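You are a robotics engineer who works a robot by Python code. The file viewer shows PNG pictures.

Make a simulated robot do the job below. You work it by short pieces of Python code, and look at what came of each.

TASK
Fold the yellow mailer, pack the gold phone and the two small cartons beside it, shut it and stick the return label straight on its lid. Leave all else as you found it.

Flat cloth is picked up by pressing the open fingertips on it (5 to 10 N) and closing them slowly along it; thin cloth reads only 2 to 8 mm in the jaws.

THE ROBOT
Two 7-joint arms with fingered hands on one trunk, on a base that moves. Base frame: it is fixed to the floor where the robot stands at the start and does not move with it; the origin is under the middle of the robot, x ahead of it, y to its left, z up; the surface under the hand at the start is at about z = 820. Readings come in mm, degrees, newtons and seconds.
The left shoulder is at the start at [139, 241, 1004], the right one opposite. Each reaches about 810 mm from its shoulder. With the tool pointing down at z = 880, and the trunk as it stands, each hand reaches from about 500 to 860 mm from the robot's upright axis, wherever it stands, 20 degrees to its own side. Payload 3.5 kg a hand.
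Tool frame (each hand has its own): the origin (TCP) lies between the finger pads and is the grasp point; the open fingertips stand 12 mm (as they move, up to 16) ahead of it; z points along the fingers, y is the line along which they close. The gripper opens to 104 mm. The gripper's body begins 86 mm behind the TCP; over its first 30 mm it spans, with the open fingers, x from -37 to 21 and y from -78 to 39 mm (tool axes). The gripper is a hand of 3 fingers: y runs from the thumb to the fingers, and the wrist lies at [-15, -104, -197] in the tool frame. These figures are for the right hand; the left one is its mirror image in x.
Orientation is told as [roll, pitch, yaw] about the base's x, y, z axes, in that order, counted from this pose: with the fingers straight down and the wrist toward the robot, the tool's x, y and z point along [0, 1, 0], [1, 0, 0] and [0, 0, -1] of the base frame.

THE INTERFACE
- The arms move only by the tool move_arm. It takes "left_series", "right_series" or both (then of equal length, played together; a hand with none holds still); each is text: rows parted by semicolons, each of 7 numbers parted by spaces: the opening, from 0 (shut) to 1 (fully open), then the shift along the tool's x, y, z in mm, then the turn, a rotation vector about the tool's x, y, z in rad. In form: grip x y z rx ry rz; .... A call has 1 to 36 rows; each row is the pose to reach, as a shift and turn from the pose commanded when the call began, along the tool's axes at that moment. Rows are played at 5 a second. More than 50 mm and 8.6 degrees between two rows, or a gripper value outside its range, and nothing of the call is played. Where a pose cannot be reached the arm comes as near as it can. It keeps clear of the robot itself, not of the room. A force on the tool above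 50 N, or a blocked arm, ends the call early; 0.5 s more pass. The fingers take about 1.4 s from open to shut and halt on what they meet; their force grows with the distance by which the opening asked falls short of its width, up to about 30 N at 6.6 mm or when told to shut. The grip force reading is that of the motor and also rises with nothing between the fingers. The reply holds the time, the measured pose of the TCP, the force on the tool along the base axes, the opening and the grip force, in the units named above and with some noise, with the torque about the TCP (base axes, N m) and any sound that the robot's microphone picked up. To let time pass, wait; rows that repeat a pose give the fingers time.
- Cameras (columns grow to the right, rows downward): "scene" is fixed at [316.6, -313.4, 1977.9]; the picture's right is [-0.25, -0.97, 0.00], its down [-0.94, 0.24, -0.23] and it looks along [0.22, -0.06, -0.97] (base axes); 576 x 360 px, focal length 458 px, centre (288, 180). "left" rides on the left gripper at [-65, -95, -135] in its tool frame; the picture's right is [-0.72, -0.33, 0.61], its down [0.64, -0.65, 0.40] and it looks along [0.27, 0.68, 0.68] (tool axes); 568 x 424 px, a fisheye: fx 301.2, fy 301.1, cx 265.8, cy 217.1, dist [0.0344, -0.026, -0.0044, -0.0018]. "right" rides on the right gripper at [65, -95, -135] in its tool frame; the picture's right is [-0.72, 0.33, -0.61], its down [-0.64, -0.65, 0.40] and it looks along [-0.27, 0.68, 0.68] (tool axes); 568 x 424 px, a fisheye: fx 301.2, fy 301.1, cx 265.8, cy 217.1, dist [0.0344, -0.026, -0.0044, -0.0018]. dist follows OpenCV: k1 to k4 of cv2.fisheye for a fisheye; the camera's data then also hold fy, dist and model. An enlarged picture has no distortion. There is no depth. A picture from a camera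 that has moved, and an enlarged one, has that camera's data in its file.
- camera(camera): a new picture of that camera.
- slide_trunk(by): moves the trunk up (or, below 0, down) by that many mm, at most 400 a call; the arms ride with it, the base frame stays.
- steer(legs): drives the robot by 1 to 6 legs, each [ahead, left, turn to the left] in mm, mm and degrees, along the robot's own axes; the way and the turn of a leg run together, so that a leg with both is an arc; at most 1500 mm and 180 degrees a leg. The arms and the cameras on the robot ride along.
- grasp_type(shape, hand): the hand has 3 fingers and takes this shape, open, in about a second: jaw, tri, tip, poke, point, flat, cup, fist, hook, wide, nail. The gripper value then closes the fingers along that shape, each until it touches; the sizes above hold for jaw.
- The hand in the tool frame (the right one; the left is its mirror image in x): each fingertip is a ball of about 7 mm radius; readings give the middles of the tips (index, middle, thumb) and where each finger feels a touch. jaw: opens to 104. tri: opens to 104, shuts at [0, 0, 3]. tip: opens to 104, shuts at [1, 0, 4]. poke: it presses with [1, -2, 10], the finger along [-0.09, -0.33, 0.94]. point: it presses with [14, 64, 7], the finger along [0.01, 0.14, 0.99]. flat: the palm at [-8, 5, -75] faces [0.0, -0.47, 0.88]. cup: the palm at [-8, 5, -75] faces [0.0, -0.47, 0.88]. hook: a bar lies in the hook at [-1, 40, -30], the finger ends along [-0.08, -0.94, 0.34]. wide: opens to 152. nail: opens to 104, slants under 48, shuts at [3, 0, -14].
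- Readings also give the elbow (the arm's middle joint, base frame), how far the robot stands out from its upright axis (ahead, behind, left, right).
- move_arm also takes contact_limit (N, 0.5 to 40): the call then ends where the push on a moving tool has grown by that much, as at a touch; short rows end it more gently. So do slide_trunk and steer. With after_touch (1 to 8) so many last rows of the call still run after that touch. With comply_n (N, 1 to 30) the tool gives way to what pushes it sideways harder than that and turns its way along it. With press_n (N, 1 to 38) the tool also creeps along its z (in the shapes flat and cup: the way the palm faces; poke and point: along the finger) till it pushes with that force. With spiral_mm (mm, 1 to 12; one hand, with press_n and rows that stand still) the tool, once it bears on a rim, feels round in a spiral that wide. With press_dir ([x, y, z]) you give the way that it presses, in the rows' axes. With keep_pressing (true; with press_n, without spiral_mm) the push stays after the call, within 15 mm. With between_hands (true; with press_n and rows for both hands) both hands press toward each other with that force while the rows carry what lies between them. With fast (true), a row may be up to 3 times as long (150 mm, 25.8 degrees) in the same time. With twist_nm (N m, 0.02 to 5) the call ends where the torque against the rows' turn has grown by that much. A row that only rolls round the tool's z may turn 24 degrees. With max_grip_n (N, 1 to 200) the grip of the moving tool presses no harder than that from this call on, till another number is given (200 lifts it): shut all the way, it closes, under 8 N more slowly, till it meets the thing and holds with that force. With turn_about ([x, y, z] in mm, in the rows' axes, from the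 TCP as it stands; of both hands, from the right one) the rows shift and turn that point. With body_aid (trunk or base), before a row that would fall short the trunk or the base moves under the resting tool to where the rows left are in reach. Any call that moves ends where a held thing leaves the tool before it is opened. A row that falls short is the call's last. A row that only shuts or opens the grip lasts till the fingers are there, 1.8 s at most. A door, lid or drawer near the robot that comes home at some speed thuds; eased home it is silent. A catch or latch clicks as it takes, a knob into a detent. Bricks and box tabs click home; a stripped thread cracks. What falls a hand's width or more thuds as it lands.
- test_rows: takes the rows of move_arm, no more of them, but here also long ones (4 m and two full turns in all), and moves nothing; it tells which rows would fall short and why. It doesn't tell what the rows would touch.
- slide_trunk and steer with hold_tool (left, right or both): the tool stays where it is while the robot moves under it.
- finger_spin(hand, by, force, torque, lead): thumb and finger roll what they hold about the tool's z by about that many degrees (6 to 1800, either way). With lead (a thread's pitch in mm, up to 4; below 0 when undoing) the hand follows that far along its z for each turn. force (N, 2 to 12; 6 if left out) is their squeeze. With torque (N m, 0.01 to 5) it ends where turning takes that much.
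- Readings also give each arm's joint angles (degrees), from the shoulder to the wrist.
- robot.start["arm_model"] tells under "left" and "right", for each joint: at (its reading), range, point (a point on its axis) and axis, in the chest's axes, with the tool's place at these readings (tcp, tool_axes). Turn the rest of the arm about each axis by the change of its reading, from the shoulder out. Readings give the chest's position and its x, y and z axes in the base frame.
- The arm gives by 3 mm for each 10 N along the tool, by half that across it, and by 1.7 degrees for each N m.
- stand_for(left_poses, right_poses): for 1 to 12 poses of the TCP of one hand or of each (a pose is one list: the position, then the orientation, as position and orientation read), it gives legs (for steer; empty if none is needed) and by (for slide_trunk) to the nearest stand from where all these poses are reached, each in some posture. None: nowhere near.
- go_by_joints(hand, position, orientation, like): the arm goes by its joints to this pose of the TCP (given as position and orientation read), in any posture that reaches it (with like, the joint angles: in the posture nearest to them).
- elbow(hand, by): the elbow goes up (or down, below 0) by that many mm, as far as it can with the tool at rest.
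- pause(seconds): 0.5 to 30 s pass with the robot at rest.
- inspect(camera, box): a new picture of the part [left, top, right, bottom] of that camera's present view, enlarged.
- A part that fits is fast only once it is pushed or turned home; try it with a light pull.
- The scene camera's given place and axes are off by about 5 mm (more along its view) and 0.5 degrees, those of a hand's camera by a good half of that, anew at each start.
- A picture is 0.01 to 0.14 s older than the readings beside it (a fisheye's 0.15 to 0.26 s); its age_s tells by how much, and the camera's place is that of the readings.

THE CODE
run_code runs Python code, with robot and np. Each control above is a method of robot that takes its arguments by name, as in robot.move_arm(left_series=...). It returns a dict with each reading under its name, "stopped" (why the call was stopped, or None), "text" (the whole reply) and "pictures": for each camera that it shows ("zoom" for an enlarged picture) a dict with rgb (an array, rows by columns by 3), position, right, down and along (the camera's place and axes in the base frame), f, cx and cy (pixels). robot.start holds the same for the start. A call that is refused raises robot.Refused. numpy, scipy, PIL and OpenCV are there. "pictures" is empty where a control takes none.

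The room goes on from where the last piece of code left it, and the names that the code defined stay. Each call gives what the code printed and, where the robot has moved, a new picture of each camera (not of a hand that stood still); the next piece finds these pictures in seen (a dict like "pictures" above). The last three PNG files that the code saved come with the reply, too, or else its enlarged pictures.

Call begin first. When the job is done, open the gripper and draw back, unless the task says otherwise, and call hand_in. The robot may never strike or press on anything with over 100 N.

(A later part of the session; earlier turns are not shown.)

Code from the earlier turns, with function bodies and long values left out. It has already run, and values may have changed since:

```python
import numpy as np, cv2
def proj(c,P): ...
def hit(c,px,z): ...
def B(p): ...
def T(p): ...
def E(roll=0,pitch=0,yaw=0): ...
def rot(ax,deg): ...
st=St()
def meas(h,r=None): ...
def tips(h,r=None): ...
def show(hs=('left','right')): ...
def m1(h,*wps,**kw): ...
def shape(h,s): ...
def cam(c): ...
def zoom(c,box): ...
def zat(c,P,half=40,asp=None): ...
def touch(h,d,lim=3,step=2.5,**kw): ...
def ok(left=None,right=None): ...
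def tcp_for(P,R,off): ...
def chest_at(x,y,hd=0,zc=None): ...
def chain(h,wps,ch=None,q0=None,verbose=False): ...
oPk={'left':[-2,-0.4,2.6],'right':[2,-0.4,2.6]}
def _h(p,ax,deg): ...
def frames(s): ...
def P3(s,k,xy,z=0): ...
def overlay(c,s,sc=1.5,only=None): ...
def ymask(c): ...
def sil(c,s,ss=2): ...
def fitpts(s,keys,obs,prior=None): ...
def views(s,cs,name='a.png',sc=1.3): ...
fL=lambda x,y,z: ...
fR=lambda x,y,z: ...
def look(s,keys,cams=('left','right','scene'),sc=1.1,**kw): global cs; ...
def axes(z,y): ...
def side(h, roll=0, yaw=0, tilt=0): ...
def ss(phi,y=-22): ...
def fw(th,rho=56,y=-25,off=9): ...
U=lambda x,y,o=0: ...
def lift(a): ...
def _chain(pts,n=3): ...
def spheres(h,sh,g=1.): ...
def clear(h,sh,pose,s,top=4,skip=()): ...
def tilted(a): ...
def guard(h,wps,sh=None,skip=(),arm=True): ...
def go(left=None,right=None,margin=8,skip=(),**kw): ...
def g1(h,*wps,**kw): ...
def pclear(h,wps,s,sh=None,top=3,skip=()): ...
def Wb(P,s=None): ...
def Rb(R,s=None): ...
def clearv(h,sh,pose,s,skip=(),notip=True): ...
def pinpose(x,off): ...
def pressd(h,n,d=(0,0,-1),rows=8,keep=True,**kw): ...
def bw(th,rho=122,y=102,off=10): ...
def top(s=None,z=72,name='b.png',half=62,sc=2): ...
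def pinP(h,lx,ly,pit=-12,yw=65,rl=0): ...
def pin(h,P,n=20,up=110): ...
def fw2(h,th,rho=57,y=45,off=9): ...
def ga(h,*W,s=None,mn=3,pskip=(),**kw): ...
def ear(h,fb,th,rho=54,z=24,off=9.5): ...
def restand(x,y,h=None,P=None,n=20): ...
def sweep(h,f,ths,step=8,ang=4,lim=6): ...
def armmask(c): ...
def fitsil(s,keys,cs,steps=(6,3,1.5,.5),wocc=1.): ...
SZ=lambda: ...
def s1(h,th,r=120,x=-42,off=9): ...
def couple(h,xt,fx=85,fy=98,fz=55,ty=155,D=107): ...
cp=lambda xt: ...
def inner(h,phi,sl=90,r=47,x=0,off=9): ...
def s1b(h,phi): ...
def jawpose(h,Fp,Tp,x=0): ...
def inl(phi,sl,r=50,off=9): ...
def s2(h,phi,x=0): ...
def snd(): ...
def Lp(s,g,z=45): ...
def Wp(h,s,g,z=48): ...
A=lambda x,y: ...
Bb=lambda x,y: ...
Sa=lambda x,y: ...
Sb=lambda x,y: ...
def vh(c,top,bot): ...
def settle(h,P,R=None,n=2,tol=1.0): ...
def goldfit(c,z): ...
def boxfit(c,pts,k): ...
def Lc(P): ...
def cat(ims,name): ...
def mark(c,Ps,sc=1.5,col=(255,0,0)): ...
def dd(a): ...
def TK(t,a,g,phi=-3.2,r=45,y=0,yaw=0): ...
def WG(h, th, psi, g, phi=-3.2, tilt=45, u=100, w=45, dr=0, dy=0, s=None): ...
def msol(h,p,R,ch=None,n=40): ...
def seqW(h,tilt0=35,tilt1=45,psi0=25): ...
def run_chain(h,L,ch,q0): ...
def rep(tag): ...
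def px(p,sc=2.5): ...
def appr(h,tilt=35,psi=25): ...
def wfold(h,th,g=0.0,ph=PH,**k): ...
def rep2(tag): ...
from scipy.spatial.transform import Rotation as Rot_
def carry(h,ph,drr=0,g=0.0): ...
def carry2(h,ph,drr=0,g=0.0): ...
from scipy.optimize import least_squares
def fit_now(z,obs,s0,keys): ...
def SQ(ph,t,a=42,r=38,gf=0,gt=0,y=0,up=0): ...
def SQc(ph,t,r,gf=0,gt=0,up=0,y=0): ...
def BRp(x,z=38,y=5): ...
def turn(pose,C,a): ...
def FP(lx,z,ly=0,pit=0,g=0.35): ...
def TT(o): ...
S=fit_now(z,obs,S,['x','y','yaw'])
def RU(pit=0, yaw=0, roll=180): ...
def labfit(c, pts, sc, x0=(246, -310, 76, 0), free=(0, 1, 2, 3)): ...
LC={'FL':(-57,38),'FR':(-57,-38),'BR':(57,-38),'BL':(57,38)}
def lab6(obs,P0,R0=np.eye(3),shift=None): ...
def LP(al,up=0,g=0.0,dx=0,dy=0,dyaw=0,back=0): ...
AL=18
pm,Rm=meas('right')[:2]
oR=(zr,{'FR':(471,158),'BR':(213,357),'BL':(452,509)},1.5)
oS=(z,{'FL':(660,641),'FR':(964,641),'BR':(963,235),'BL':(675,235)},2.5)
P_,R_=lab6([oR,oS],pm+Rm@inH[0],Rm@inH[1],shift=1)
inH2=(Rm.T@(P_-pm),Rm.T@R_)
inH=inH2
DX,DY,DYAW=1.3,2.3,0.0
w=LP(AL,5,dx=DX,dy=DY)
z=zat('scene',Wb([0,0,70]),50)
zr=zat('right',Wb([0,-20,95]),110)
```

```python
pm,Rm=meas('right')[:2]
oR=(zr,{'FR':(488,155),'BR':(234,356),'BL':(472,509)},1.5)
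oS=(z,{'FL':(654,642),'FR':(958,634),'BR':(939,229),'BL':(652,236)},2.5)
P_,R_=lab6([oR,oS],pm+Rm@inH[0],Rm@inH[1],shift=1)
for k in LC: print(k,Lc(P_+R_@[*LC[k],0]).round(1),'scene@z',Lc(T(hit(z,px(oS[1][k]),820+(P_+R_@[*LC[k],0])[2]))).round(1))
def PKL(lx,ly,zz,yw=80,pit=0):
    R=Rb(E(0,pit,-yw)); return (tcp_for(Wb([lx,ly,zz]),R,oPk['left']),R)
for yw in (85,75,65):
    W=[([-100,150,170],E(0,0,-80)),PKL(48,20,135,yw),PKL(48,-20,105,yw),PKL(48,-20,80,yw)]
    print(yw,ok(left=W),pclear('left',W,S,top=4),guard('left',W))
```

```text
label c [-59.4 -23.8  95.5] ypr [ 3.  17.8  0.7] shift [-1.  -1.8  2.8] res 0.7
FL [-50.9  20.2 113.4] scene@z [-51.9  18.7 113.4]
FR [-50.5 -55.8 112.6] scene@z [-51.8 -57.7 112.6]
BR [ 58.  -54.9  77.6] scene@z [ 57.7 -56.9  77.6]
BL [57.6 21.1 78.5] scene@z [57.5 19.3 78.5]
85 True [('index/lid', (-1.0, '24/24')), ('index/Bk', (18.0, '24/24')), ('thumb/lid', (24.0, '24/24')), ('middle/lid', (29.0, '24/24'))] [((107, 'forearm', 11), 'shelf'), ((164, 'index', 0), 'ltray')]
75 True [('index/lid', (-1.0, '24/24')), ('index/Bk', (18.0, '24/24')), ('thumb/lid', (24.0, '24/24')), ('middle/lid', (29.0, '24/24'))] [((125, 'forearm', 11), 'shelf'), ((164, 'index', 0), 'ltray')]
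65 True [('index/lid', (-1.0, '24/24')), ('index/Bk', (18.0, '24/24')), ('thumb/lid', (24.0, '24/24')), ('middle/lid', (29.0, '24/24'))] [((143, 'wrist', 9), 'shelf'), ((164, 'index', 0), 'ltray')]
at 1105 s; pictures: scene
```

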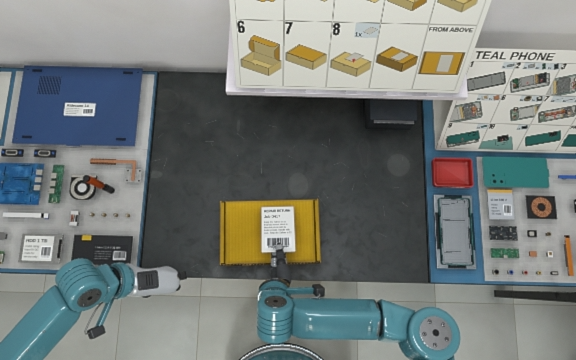

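```python
W=[([-100,150,170],E(0,0,-80)),PKL(48,20,135,85),PKL(48,-20,105,85)]
g1('left',*W,quiet=True)
print(settle('left',PKL(47,-19,98,85)[0]))
DX,DY,DYAW=0.8,1.3,-0.2
w=LP(AL,3,dx=DX,dy=DY,dyaw=DYAW); print(settle('right',w[0],w[1],tol=0.7))
zr0=zat('right',Wb([0,-20,95]),110)
m1('right',st.cmd['right'][0]+[0,0,-3.5],None,None,step=1,quiet=True); rep2('down'); snd()
z=zat('scene',Wb([0,0,70]),50); cat([mark(z,[],2.5)],'b.png')
zr=zat('right',Wb([0,-20,95]),110); zl=zat('left',Wb([30,-20,80]),90); cat([mark(zr,[],1.5),mark(zl,[],1.5)],'a.png')
```

```text
[-0.   0.3  1.3]
[-0.1 -0.2  0.7]
down l F[0.3 0.6 0.3] T[ 0.01 -0.01 -0.02] e[-0.4  0.4  1.7] o0  r F[-0.9  0.8 -0.2] T[-0.01  0.03  0.02] e[-2.7  0.5  1.5] o0
at 1114 s; pictures: scene, right, left, b.png, a.png
```

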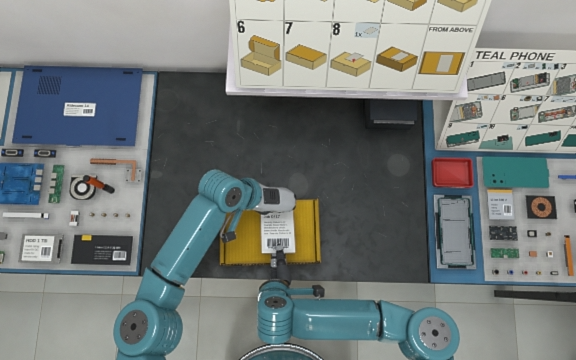

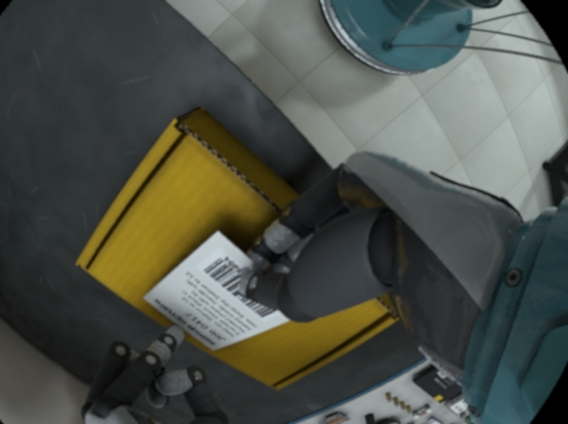

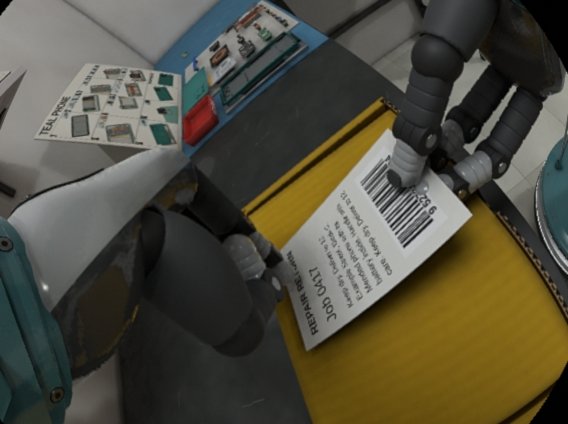

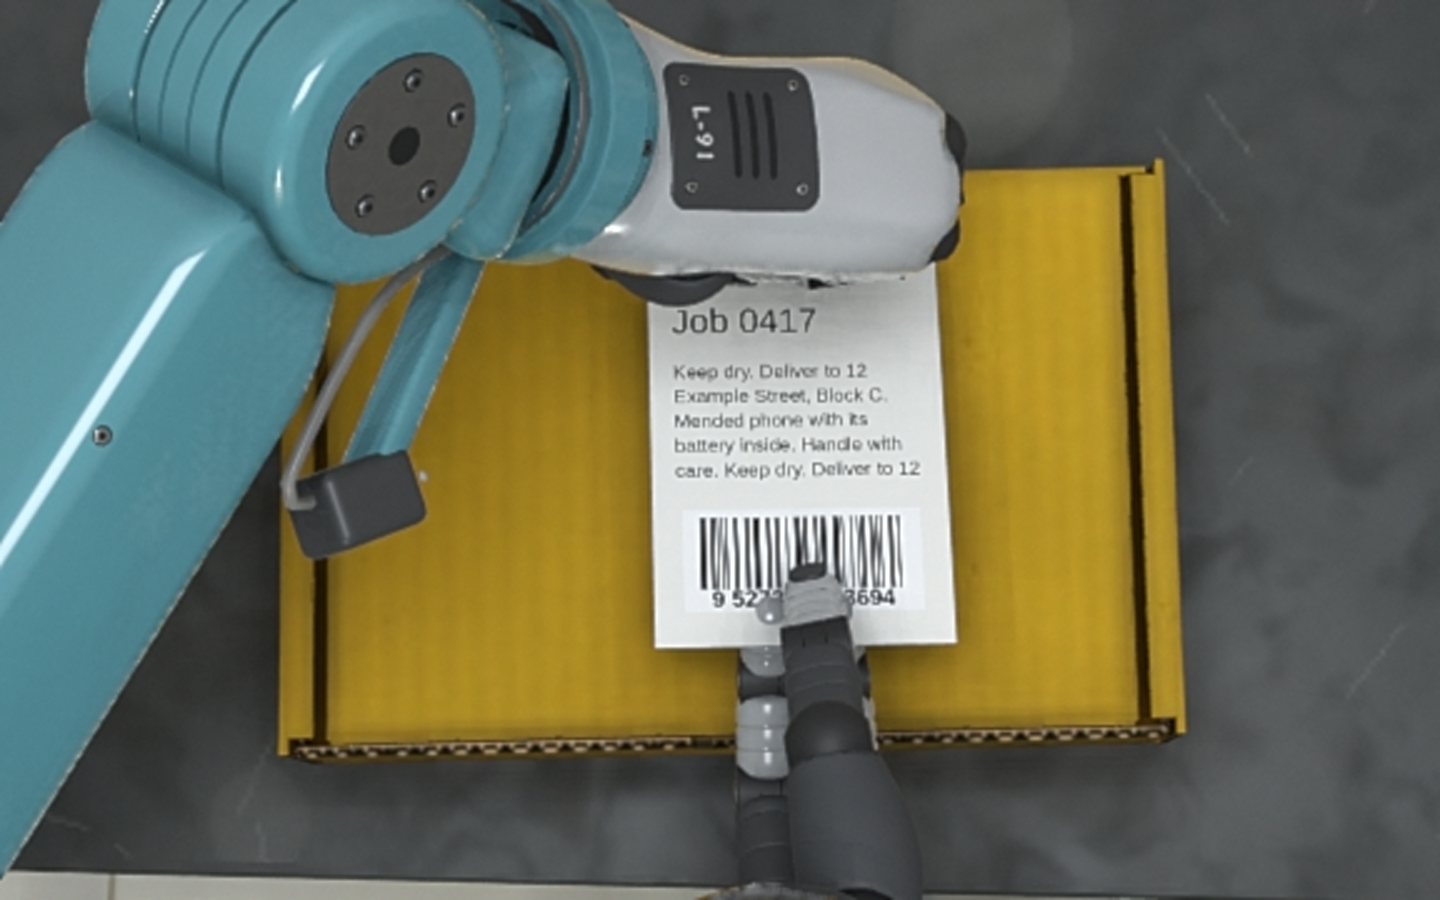

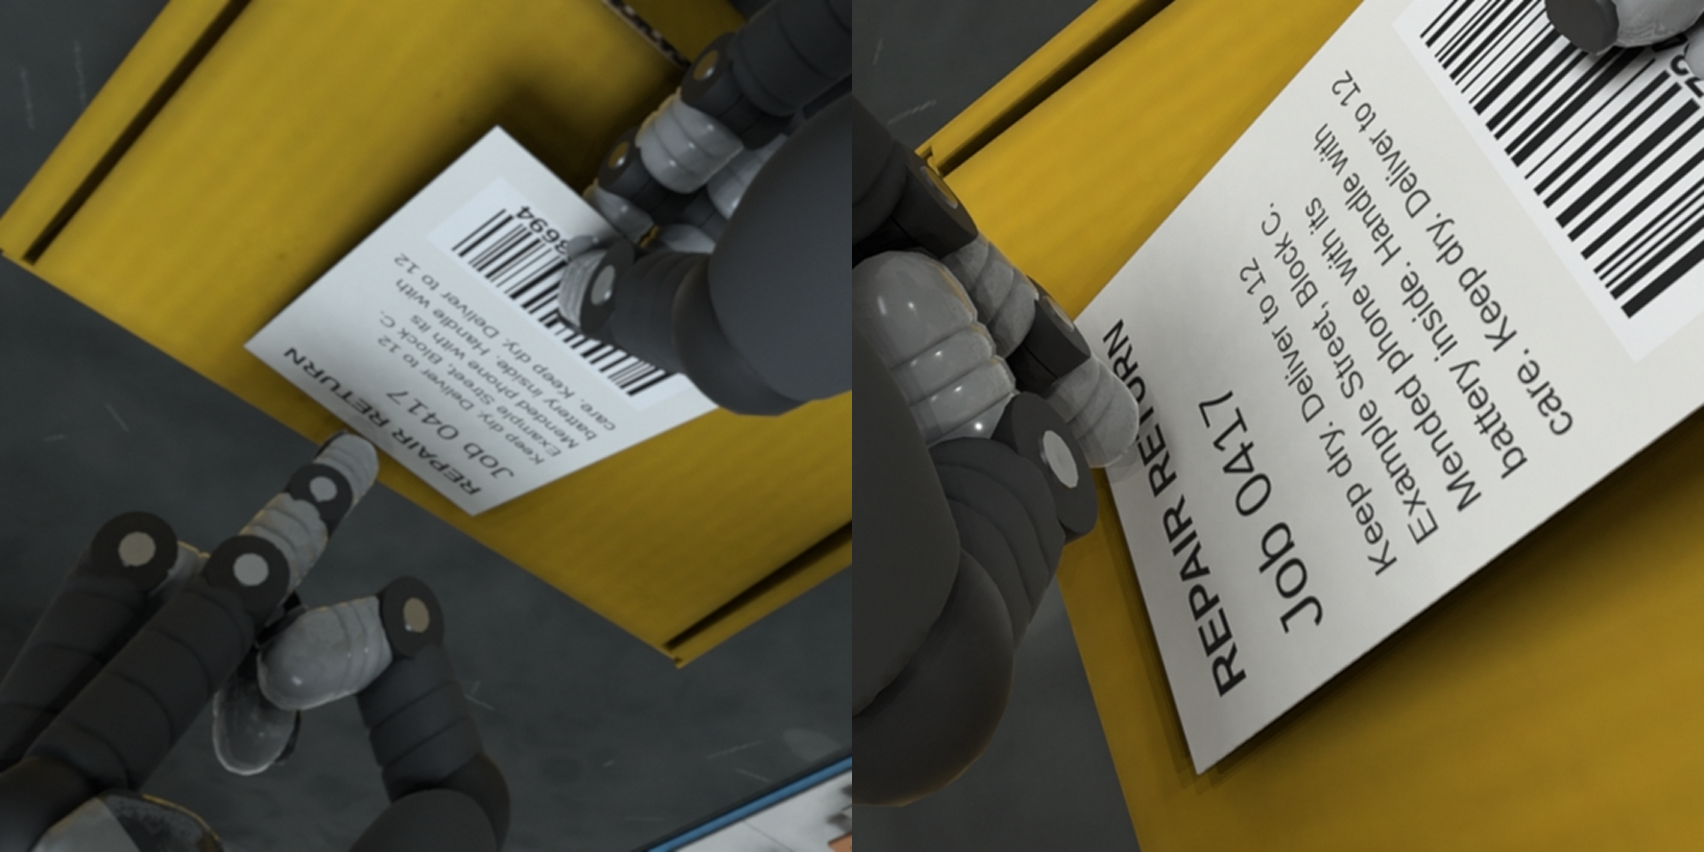

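```python
pm,Rm=meas('right')[:2]
oR=(zr,{'FR':(498,125),'BR':(244,346),'BL':(473,515)},1.5)
P_,R_=lab6([oR],P_,R_)
for k in LC: print(k,Lc(P_+R_@[*LC[k],0]).round(1))
cl=cam('left'); cat([mark(cl,[P_+R_@[*LC[k],0] for k in LC],3.0)],'a.png')
for nm,p,zz in (('FL',(655,648),108),('FR',(957,643),107),('Ledge',(648,305),80),('Redge',(935,265),77)):
    print(nm,Lc(T(hit(z,px(p),820+zz))).round(1))
print('BL left cam',Lc(T(hit(zl,px((1197-852,775),1.5),820+75))).round(1))
```

```text
label c [-58.8 -23.8  92.6] ypr [ 4.1 14.9  5.5] shift [] res 0.0
FL [-51.1  18.9 110.8]
FR [-50.8 -56.8 103.8]
BR [ 59.3 -53.6  74.4]
BL [59.  22.  81.4]
FL [-53.   18.7 108. ]
FR [-53.6 -57.6 107. ]
Ledge [38.8 20.5 80. ]
Redge [ 48.2 -55.6  77. ]
BL left cam [60.  22.1 75. ]
at 1114 s; pictures: a.png
```

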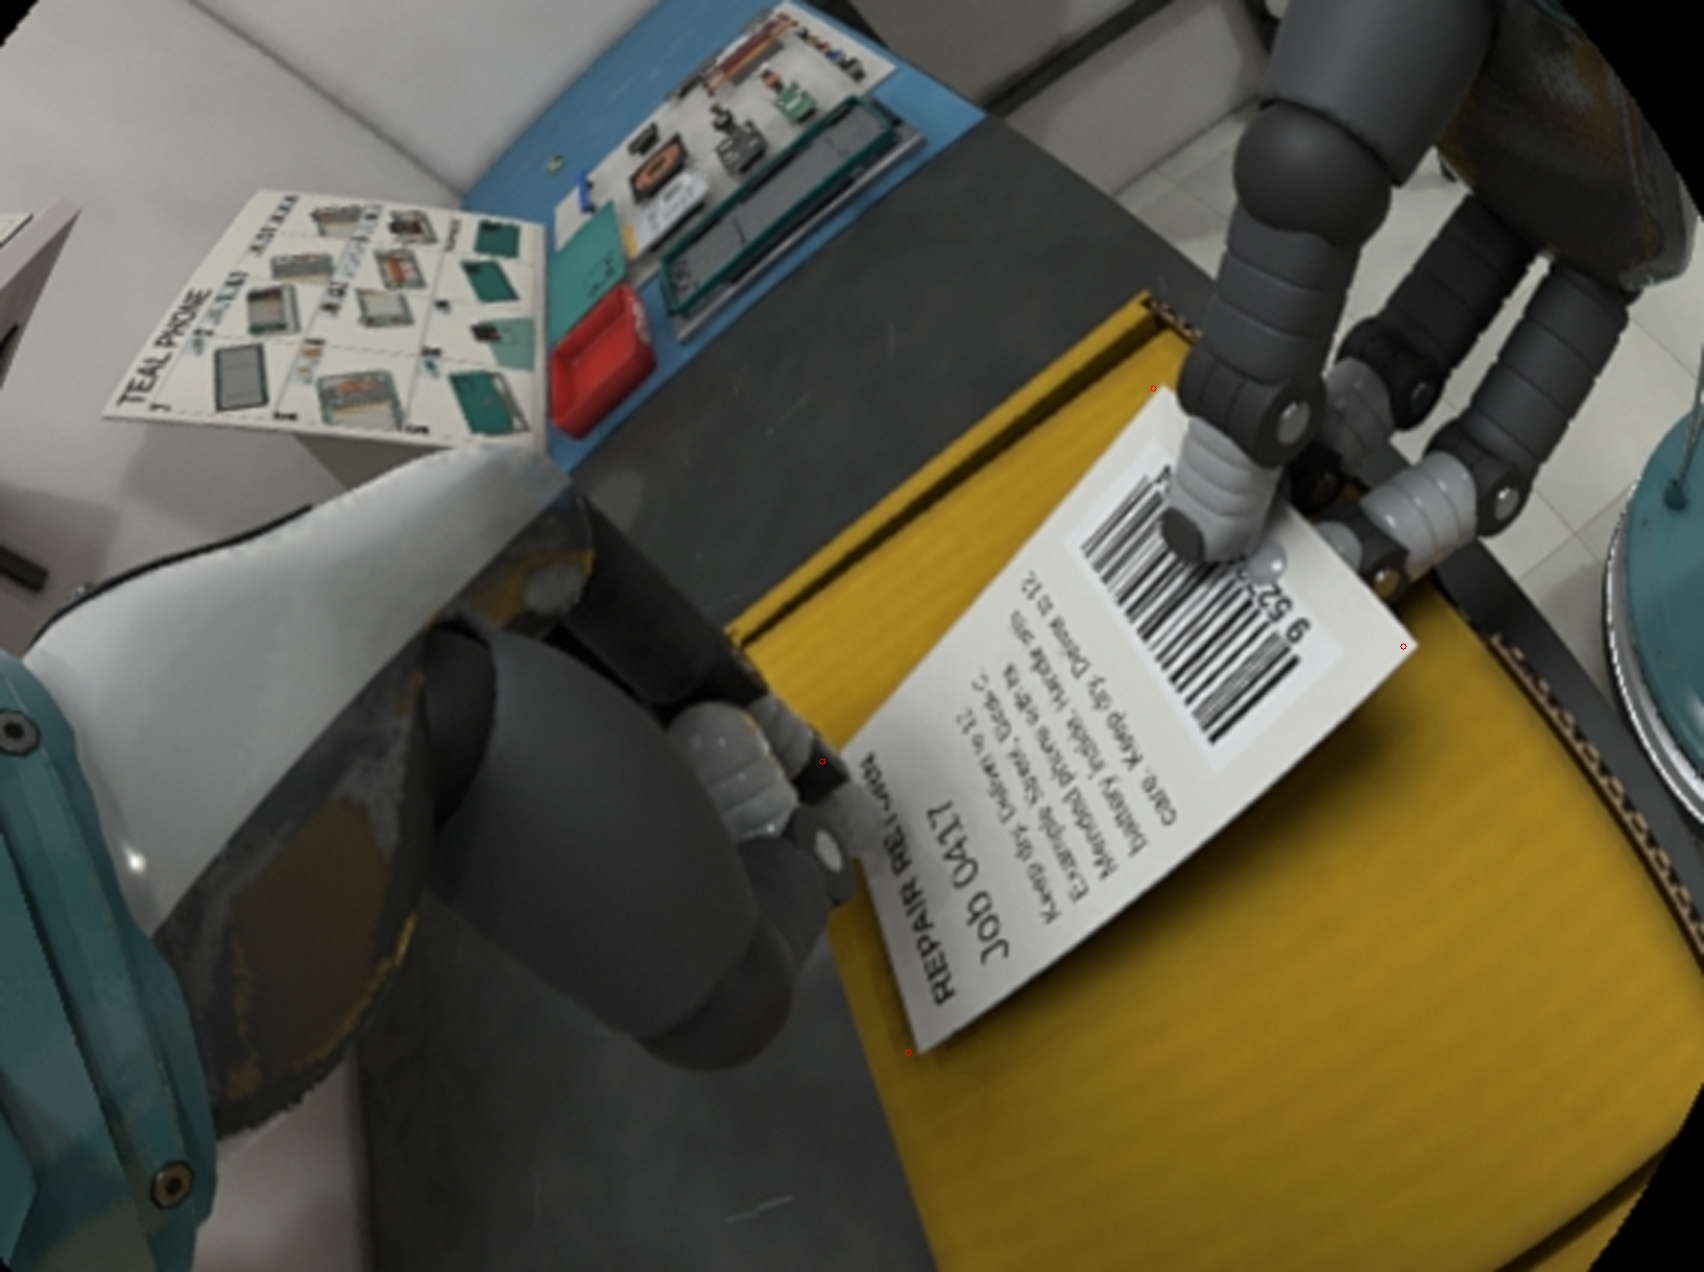

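```python
print(st.last['right_fingertips'],st.last['right_touch'],st.last['right_finger_force'])
def labdet(c,P,R,sc=2.0):
    # refine label pose by its edges in picture c (bright against the rest)
    g=c['rgb'].astype(float); b=g[...,2]
    from scipy.ndimage import map_coordinates, gaussian_filter
    b=gaussian_filter(b,0.8); pts=[]
    E_=[('FL','FR'),('FR','BR'),('BR','BL'),('BL','FL')]
    for a_,b_ in E_:
        A=np.array(LC[a_],float); Bq=np.array(LC[b_],float); nrm=np.array([(Bq-A)[1],-(Bq-A)[0]]); nrm/=np.linalg.norm(nrm)
        if nrm@(A+Bq)<0: nrm=-nrm
        for t in np.linspace(0.05,0.95,19):
            q=A+t*(Bq-A); u0=np.array(proj(c,B(P+R@[*q,0]))); u1=np.array(proj(c,B(P+R@[*(q+nrm),0]))); ut=np.array(proj(c,B(P+R@[*(q+(Bq-A)*0.01),0])))-u0
            n=np.array([ut[1],-ut[0]]); n/=np.linalg.norm(n)
            if n@(u1-u0)<0: n=-n
            ss=np.arange(-14,14.01,0.25); xy=u0+ss[:,None]*n
            if xy.min()<1 or xy[:,0].max()>b.shape[1]-2 or xy[:,1].max()>b.shape[0]-2: continue
            v=map_coordinates(b,[xy[:,1],xy[:,0]],order=1); d=v[:-8]-v[8:]; i=int(np.argmax(d))
            if i<8 or i>len(d)-9: continue
            po=xy[min(i+20,len(xy)-1)]; co=g[int(po[1]),int(po[0])]
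            if d[i]>35 and co[0]>co[2]*1.5+3:
                w=d[i-6:i+7]-d[i-6:i+7].min(); ii=(w*np.arange(i-6,i+7)).sum()/w.sum()
                pts.append((q,u0+(ss[0]+0.25*(ii+4))*n,n))
    return pts
def labref(cs,P,R,it=3,verbose=True):
    for k in range(it):
        D=[labdet(c,P,R) for c in cs]
        def pose(v): return P+v[:3], Rot_.from_rotvec(np.radians(v[3:6])).as_matrix()@R
        def f(v):
            p,r_=pose(v); r=[]
            for i,(c,pts) in enumerate(zip(cs,D)):
                d=np.zeros(3) if i==0 else v[3+3*i:6+3*i]
                r+=[(np.array(proj(c,B(p+d+r_@[*q,0])))-u)@n for q,u,n in pts]
            return np.array(r+list(v[6:]*0.5)+list(v[:6]*0.02))
        o=least_squares(f,np.zeros(3+3*len(cs)),loss='soft_l1',f_scale=0.5); P,R=pose(o.x)
    e=Rot_.from_matrix(R).as_euler('ZYX',degrees=True)
    if verbose: print('n',[len(d) for d in D],'c',Lc(P+o.x[:3]*0).round(1),'yaw-box %.2f pitch %.1f roll %.1f'%(e[0]-S['yaw'],e[1],e[2]),'shifts',o.x[6:].round(1),'rms',np.sqrt((o.fun**2).mean()).round(2),'BL',Lc(P+R@[57,38,0]).round(1),'BR',Lc(P+R@[57,-38,0]).round(1))
    return P,R
def LV(P,R):
    cs=[zat('scene',Wb([0,-20,80]),32),zat('right',P,95),zat('left',P,150)]
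    return cs
Pa,Ra=labref([z,zr,cl],P_+[-1.5,-1.5,0],R_)
m1('right',st.cmd['right'][0]+[0,0,4],None,None,step=1,quiet=True); rep2('up'); print(st.last['right_fingertips'],st.last['right_touch'])
cs=LV(Pa,Ra); Pb,Rb_=labref(cs,Pa+[0,0,3],Ra)
cat([mark(c,[Pb+Rb_@[*LC[k],0] for k in LC],1.1) for c in cs],'a.png')
```

```text
[[6.6, 5.3, 4.9], [-11.6, 4.2, 3.6], [0.5, -6.2, 2.5]] [[6.2, -0.1, 3.1], [-10.6, -0.3, 3.4], [0.2, -0.9, 2.8]] 8.7
n [45, 56, 50] c [  1.4 -18.3  95.4] yaw-box 1.54 pitch 15.2 roll 5.3 shifts [ 1.7  0.3 -1.2  0.5  2.7 -2.2] rms 0.31 BL [56.3 21.  83.8] BR [ 56.4 -54.7  77. ]
up l F[-0.5  0.4 -0.8] T[ 0.01 -0.02 -0.03] e[-0.4  0.4  1.7] o0  r F[-1.  -0.2  0.1] T[-0.02 -0.01  0.  ] e[-1.8  0.3  0.3] o0  
[[6.6, 5.3, 4.9], [-11.6, 4.2, 3.6], [0.5, -6.2, 2.5]] [[5.3, -0.3, 3.1], [-10.8, 0.2, 2.9], [0.6, -0.3, 3.0]]
n [46, 55, 32] c [  0.9 -17.3  99. ] yaw-box 2.58 pitch 16.3 roll 4.9 shifts [ 1.7  1.2 -2.6  0.6  2.9 -3.5] rms 0.37 BL [54.8 23.  86.1] BR [ 56.4 -52.7  79.9]
at 1116 s; pictures: scene, right, a.png
```

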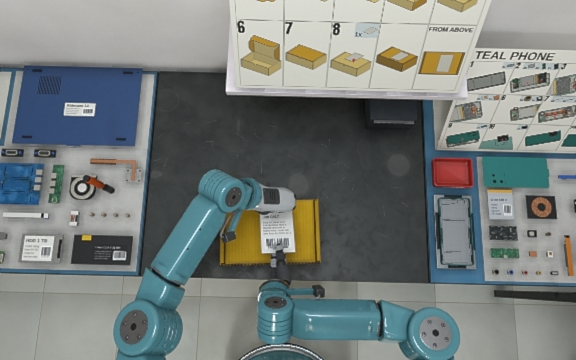

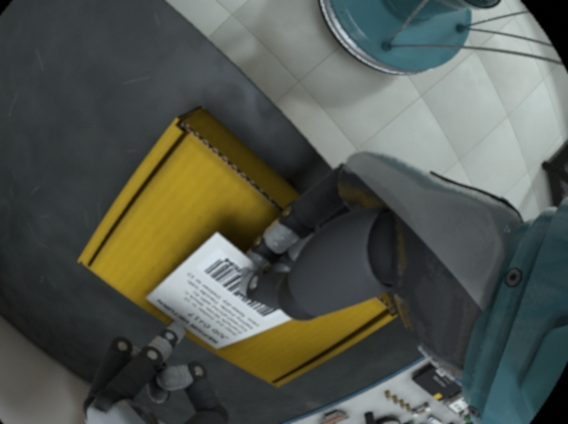

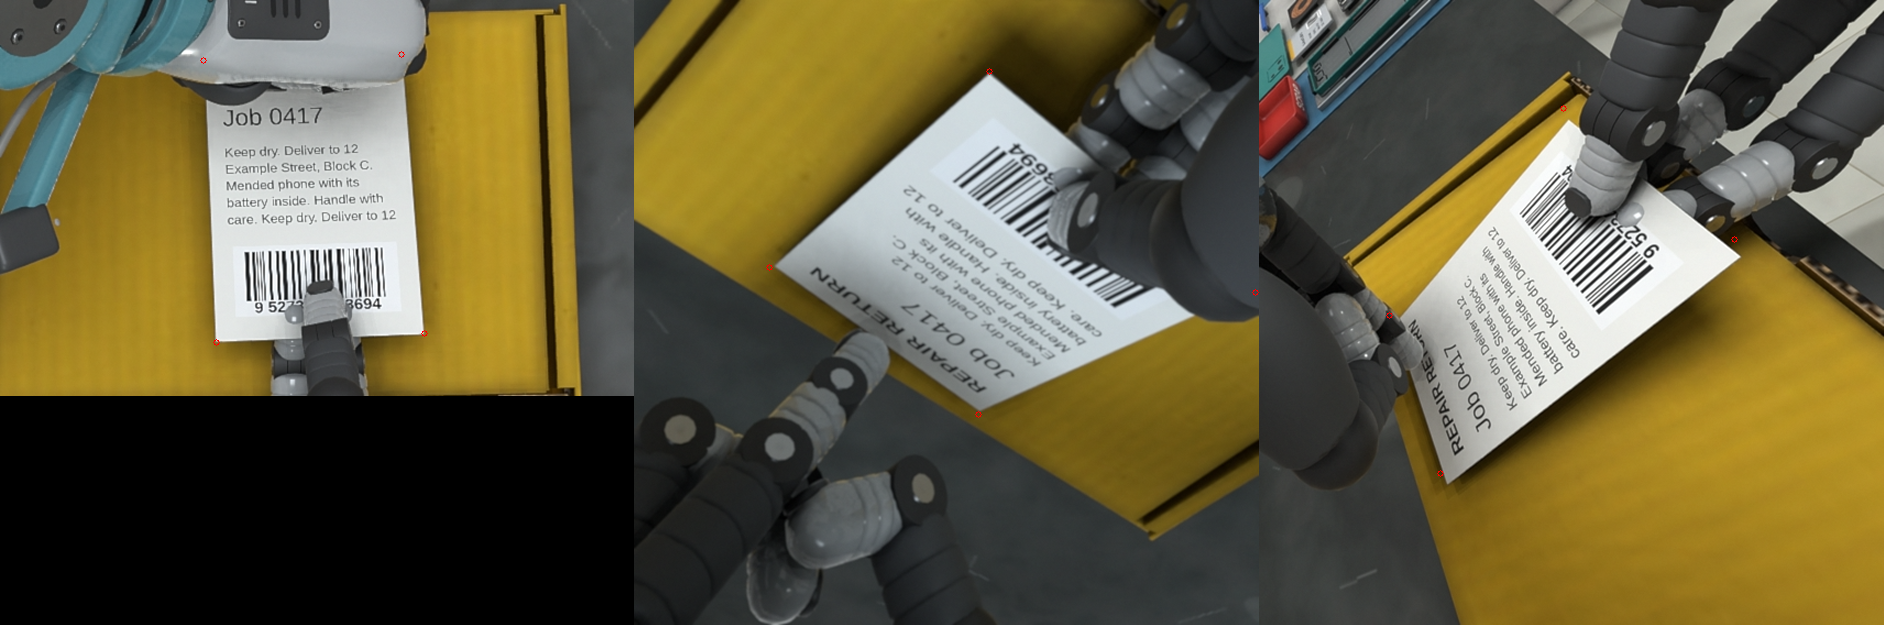

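```python
Pc_,Rc_=Pb,Rb_
for i in range(4):
    st.last=robot.pause(seconds=1.0)
    Pc_,Rc_=labref(LV(Pc_,Rc_),Pc_,Rc_,it=2); print('   ',st.last['right_fingertips'],st.last['right_orientation'],st.last['right_finger_force'])
```

```text
n [46, 56, 33] c [  0.9 -17.3  98.9] yaw-box 2.57 pitch 16.4 roll 4.9 shifts [ 1.8  1.2 -2.7  0.7  2.8 -3.5] rms 0.36 BL [54.7 23.  85.9] BR [ 56.3 -52.7  79.7]
    [[6.6, 5.3, 4.9], [-11.6, 4.2, 3.6], [0.5, -6.2, 2.5]] [-5.3, 65.6, 162.4] 8.8
n [46, 56, 32] c [  0.9 -17.3  98.9] yaw-box 2.57 pitch 16.3 roll 4.9 shifts [ 1.7  1.2 -2.7  0.7  2.8 -3.6] rms 0.37 BL [54.7 23.  86. ] BR [ 56.3 -52.7  79.8]
    [[6.6, 5.3, 4.9], [-11.6, 4.2, 3.6], [0.5, -6.2, 2.5]] [-5.3, 65.6, 162.4] 8.8
n [46, 56, 32] c [  0.9 -17.3  98.9] yaw-box 2.57 pitch 16.4 roll 4.9 shifts [ 1.7  1.2 -2.7  0.7  2.8 -3.5] rms 0.37 BL [54.7 23.  85.9] BR [ 56.3 -52.7  79.7]
    [[6.6, 5.3, 4.9], [-11.6, 4.2, 3.6], [0.5, -6.2, 2.5]] [-5.3, 65.6, 162.4] 9.0
n [46, 56, 32] c [  1.  -17.7  97.7] yaw-box 2.49 pitch 16.4 roll 4.8 shifts [ 1.6  1.5 -1.5  0.5  3.  -2.5] rms 0.59 BL [54.9 22.5 84.8] BR [ 56.4 -53.2  78.6]
    [[4.6, 5.2, 3.4], [-11.3, 5.2, 3.9], [0.5, -6.2, 2.5]] [-5.3, 65.6, 162.4] 9.0
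at 1120 s; pictures: scene, 1379_zoom.png, 1381_zoom.png, 1383_zoom.png
```

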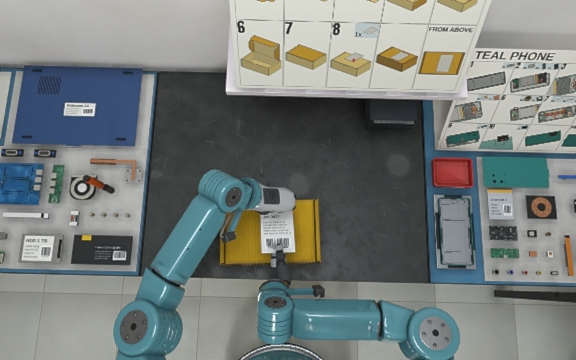

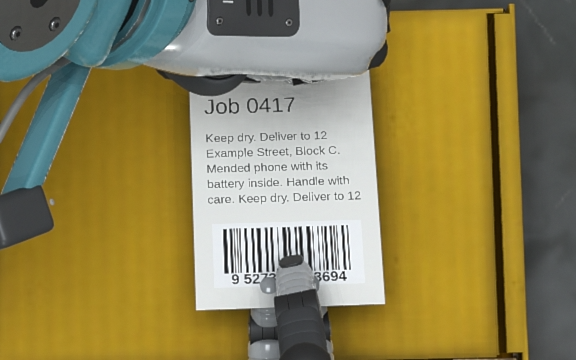

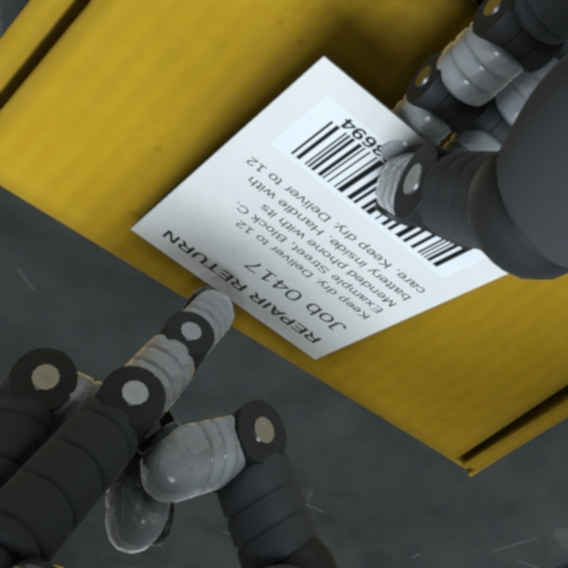

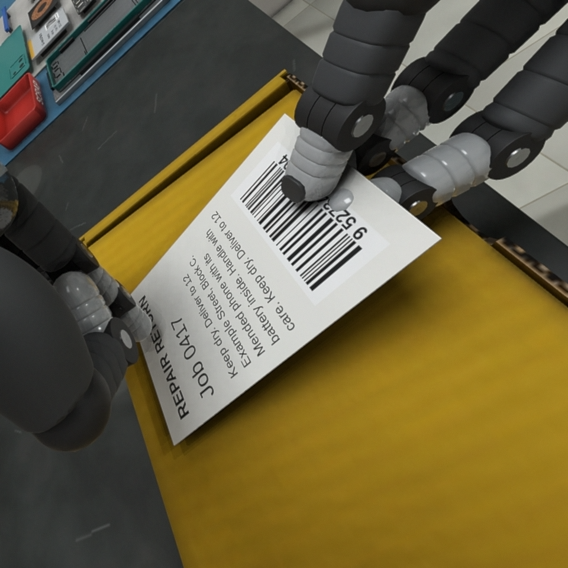

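```python
def servo(zfar,al=17.5,gain=1.0):
    global Pc_,Rc_
    Rl=rot('z',S['yaw'])@rot('y',al); c=Wb([57,-20,zfar])-57*Rl[:,0]
    Q=Rl@Rc_.T; pm,Rm=meas('right')[:2]; p,R=st.cmd['right']
    pn=c+Q@(pm-Pc_)+(p-pm)
    m1('right',(pn,Q@R),None,None,step=2,ang=1.5,quiet=True)
    Pc_,Rc_=labref(LV(c,Rl),c,Rl,it=3)
for zf in (82,80,78):
    servo(zf)
print(clear('right','jaw',(meas('right')[0],meas('right')[1],0.1),S,4)); rep2('')
cs=LV(Pc_,Rc_); cat([mark(c,[],1.1) for c in cs],'a.png')
```

```text
n [46, 55, 34] c [  3.  -20.9 100. ] yaw-box -1.33 pitch 17.4 roll -2.7 shifts [ 1.7  0.9 -3.1  0.9  2.8 -3.5] rms 0.39 BL [57.7 15.8 81.3] BR [ 57.  -60.1  84.7]
n [46, 56, 37] c [  2.7 -20.3  96.6] yaw-box -0.02 pitch 17.9 roll -0.1 shifts [ 1.7  1.7 -2.8  0.8  2.9 -3.5] rms 0.39 BL [57.  17.7 79. ] BR [ 57.  -58.3  79.1]
n [46, 58, 37] c [  3.1 -19.4  95.5] yaw-box -0.11 pitch 17.4 roll -0.2 shifts [ 1.1  1.2 -2.7  0.8  2.9 -3.6] rms 0.35 BL [57.5 18.5 78.4] BR [ 57.4 -57.5  78.6]
middle/F:6 middle/lid:10 middle/tk:11 index/F:16
 l F[-0.3  0.   0.8] T[ 0.02 -0.02  0.01] e[-0.4  0.4  1.7] o0  r F[ 0.2 -0.9  0.3] T[ 0.03  0.03 -0.02] e[-1.5  0.4  0.1] o0
at 1122 s; pictures: scene, right, a.png
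```

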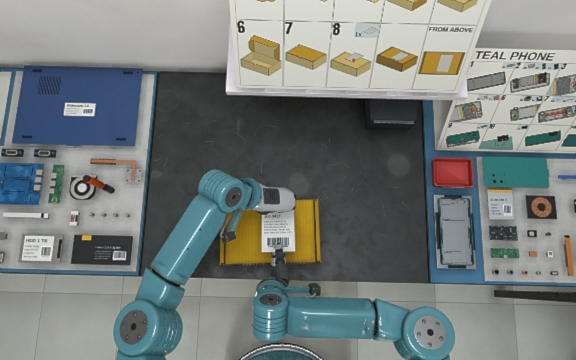

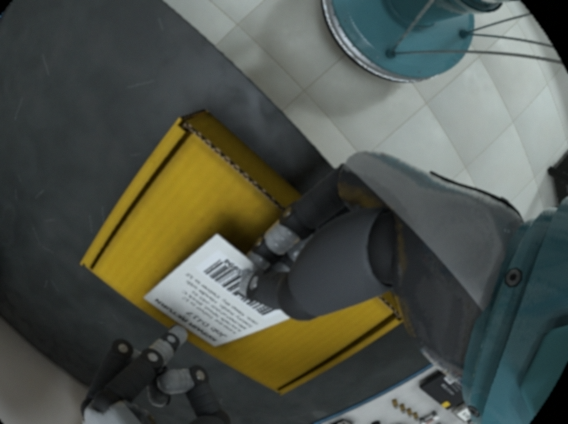

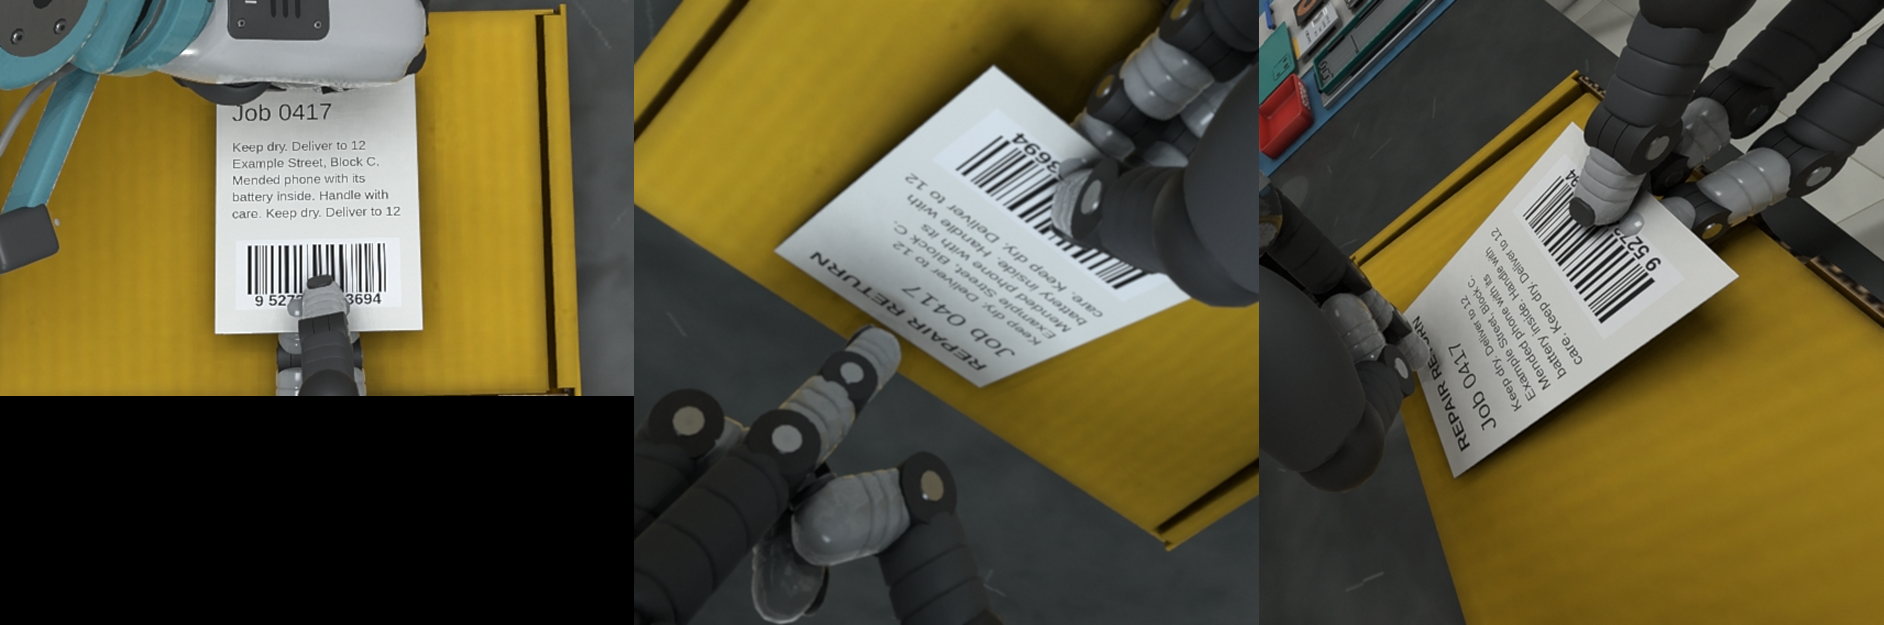

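```python
m1('right',st.cmd['right'][0]+[0,0,-1.5],None,step=1,quiet=True)
Pc_,Rc_=labref(LV(Pc_,Rc_),Pc_,Rc_)
print(Lc(tips('left')[0]).round(1))
r=touch('left',[0,0,-17],lim=1.3,step=1.2); rep2('pin'); print(st.last.get('left_touch'),Lc(tips('left')[0]).round(1)); snd()
Pc_,Rc_=labref(LV(Pc_,Rc_),Pc_,Rc_)
cs=LV(Pc_,Rc_); cat([mark(c,[],1.1) for c in cs],'a.png')
```

```text
n [46, 59, 34] c [  3.  -20.5  94. ] yaw-box -0.07 pitch 17.3 roll -0.0 shifts [ 1.8  1.6 -2.8  0.6  2.9 -3.1] rms 0.39 BL [57.5 17.5 77. ] BR [ 57.4 -58.5  77.1]
[ 47.  -20.4  98.3]
left p [-13.7 -24.   90.1] ori [ -0.1   0.1 -82.3] F [ 0.2 -0.   0.6] open 0.2 gf 0.1 poke q [ 86   4 -69  36  98 -69 -59] elb [-269.  195.  295.]
  >> stopped in row 13 (left hand): the force on the tool changed by as much as was asked; the commanded pose now lies on the row's line, as far along as the tool got ['left_touch: [[-4.8, 3.3, 10.4], -, -]', 'right_touch: [[5.2, -0.1, 3.3], [-10.7, 0.3, 3.2], [1.1, 0.0, 3.6]]', "stopped in row 13 (left hand): the force on the tool changed by as much as was asked; the commanded pose now lies on the row's line, as far along as the tool got"]
pin l F[ 0.2 -0.   0.6] T[ 0.   -0.02 -0.01] e[0. 0. 0.] o0  r F[-0.1 -0.9  0.1] T[ 0.01 -0.01  0.01] e[-2.4 -1.3  0.9] o0  stopped in row 13 (left hand): the force on the tool changed by as much as was asked; the commanded pose now lies on the row's line, as far along as the tool got
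[[-4.8, 3.3, 10.4], None, None] [ 47.2 -20.9  86.7]
n [46, 54, 27] c [  2.7 -21.3  94.4] yaw-box -0.91 pitch 17.1 roll -0.1 shifts [ 1.9  1.6 -2.9  1.3  3.1 -3.7] rms 0.76 BL [57.7 15.8 77.5] BR [ 56.6 -60.2  77.7]
at 1126 s; pictures: scene, left, a.png
```

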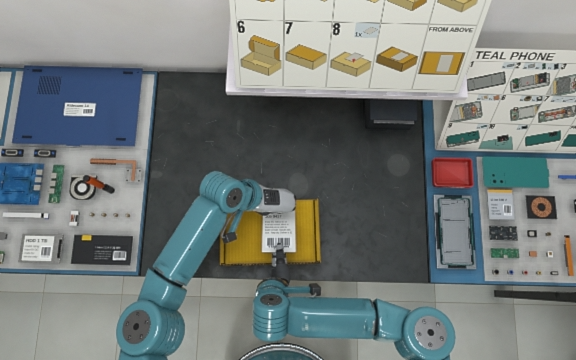

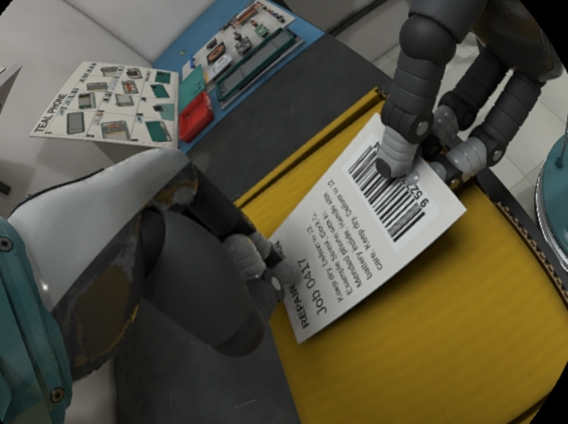

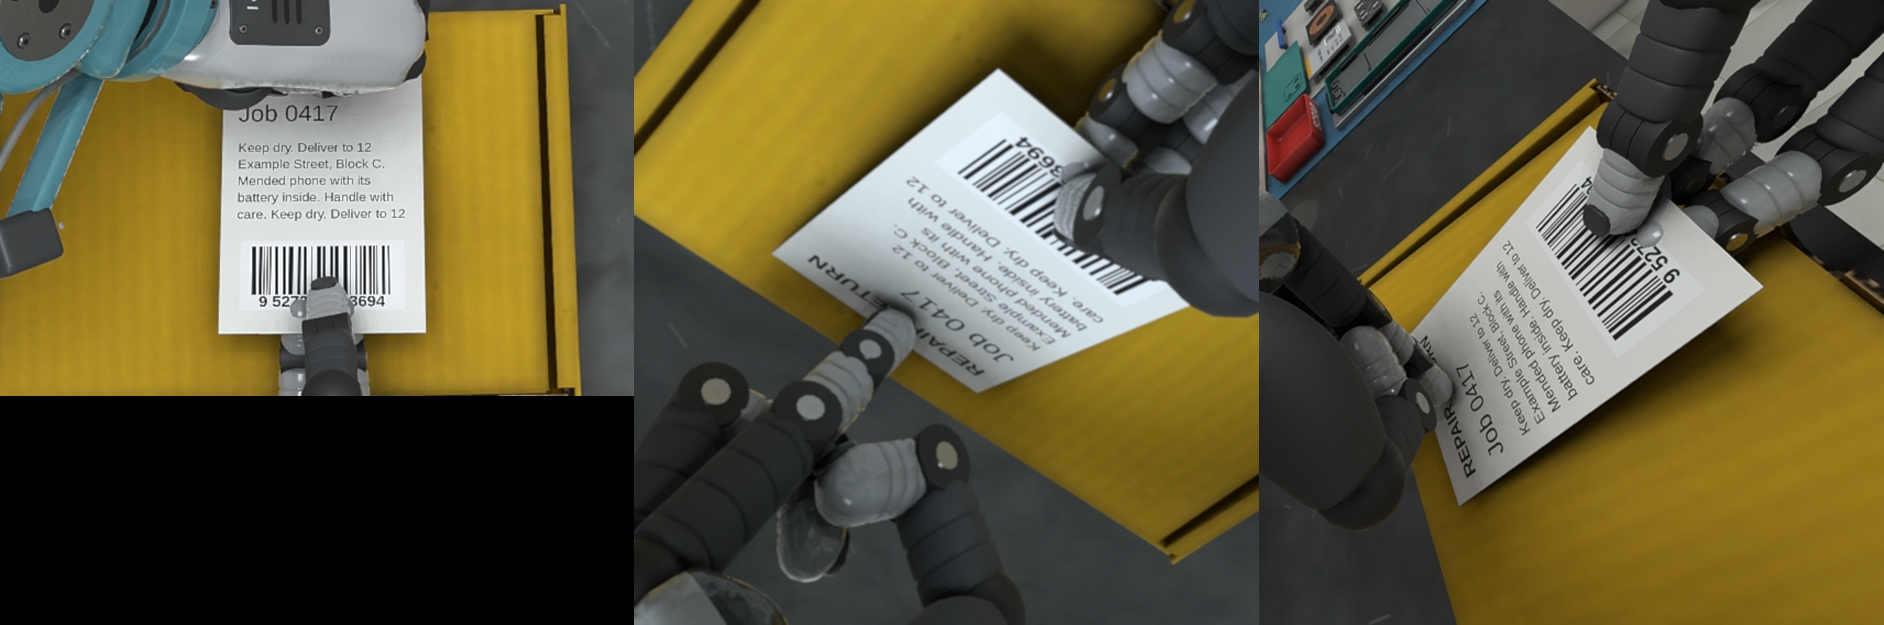

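```python
m1('left',st.cmd['left'][0]+[0,0.8,-0.8],None,None,step=0.5,quiet=True); rep2('pin')
Pc_,Rc_=labref(LV(Pc_,Rc_),Pc_,Rc_)
def yawfix():
    global Pc_,Rc_
    e=Rot_.from_matrix(Rc_).as_euler('ZYX',degrees=True)[0]-S['yaw']
    C=tips('left')[0]; Q=rot('z',-e); p,R=st.cmd['right']
    m1('right',(C+Q@(p-C),Q@R),None,None,step=1,ang=1,quiet=True); rep2('yawfix %.2f'%e)
    Pc_,Rc_=labref(LV(Pc_,Rc_),Pc_,Rc_)
    return Rot_.from_matrix(Rc_).as_euler('ZYX',degrees=True)[0]-S['yaw']
for i in range(2):
    e=Rot_.from_matrix(Rc_).as_euler('ZYX',degrees=True)[0]-S['yaw']
    if abs(e)<0.3: break
    yawfix()
cs=LV(Pc_,Rc_); cat([mark(c,[],1.1) for c in cs],'a.png')
```

```text
pin l F[ 0.  -0.1  0.5] T[-0.01  0.01  0.  ] e[ 0.8  0.2 -0.3] o0  r F[-0.1 -1.2 -0.3] T[-0.01  0.   -0.07] e[-2.4 -1.3  0.9] o0  
n [47, 54, 9] c [  2.7 -21.3  94.6] yaw-box -0.92 pitch 17.2 roll -0.2 shifts [ 1.9  1.7 -3.5  1.5  0.1 -4.1] rms 0.41 BL [57.7 15.8 77.7] BR [ 56.5 -60.2  77.9]
yawfix -0.92 l F[0.4 0.9 0.5] T[-0.01 -0.02  0.  ] e[ 0.7  0.2 -0.2] o0  r F[-0.3 -0.2  0.4] T[-0.01  0.05 -0.05] e[-1.7 -0.4  0.1] o0  
n [46, 54, 8] c [  2.5 -22.   94.9] yaw-box -0.41 pitch 17.2 roll -0.3 shifts [ 2.   0.9 -5.3  1.5  0.1 -4. ] rms 0.39 BL [57.2 15.6 77.9] BR [ 56.7 -60.4  78.2]
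yawfix -0.41 l F[1.  0.6 1.9] T[-0.03  0.02  0.01] e[0.6 0.6 0.3] o0  r F[-0.4  0.5 -0.6] T[0.   0.02 0.02] e[-1.4 -0.9  1.3] o0  
n [47, 54, 15] c [  2.2 -22.5  94.9] yaw-box 0.02 pitch 17.2 roll -0.2 shifts [ 2.3  0.4 -4.7  0.9  3.1 -4.9] rms 0.45 BL [56.6 15.6 78. ] BR [ 56.7 -60.4  78.2]
at 1129 s; pictures: scene, a.png
```

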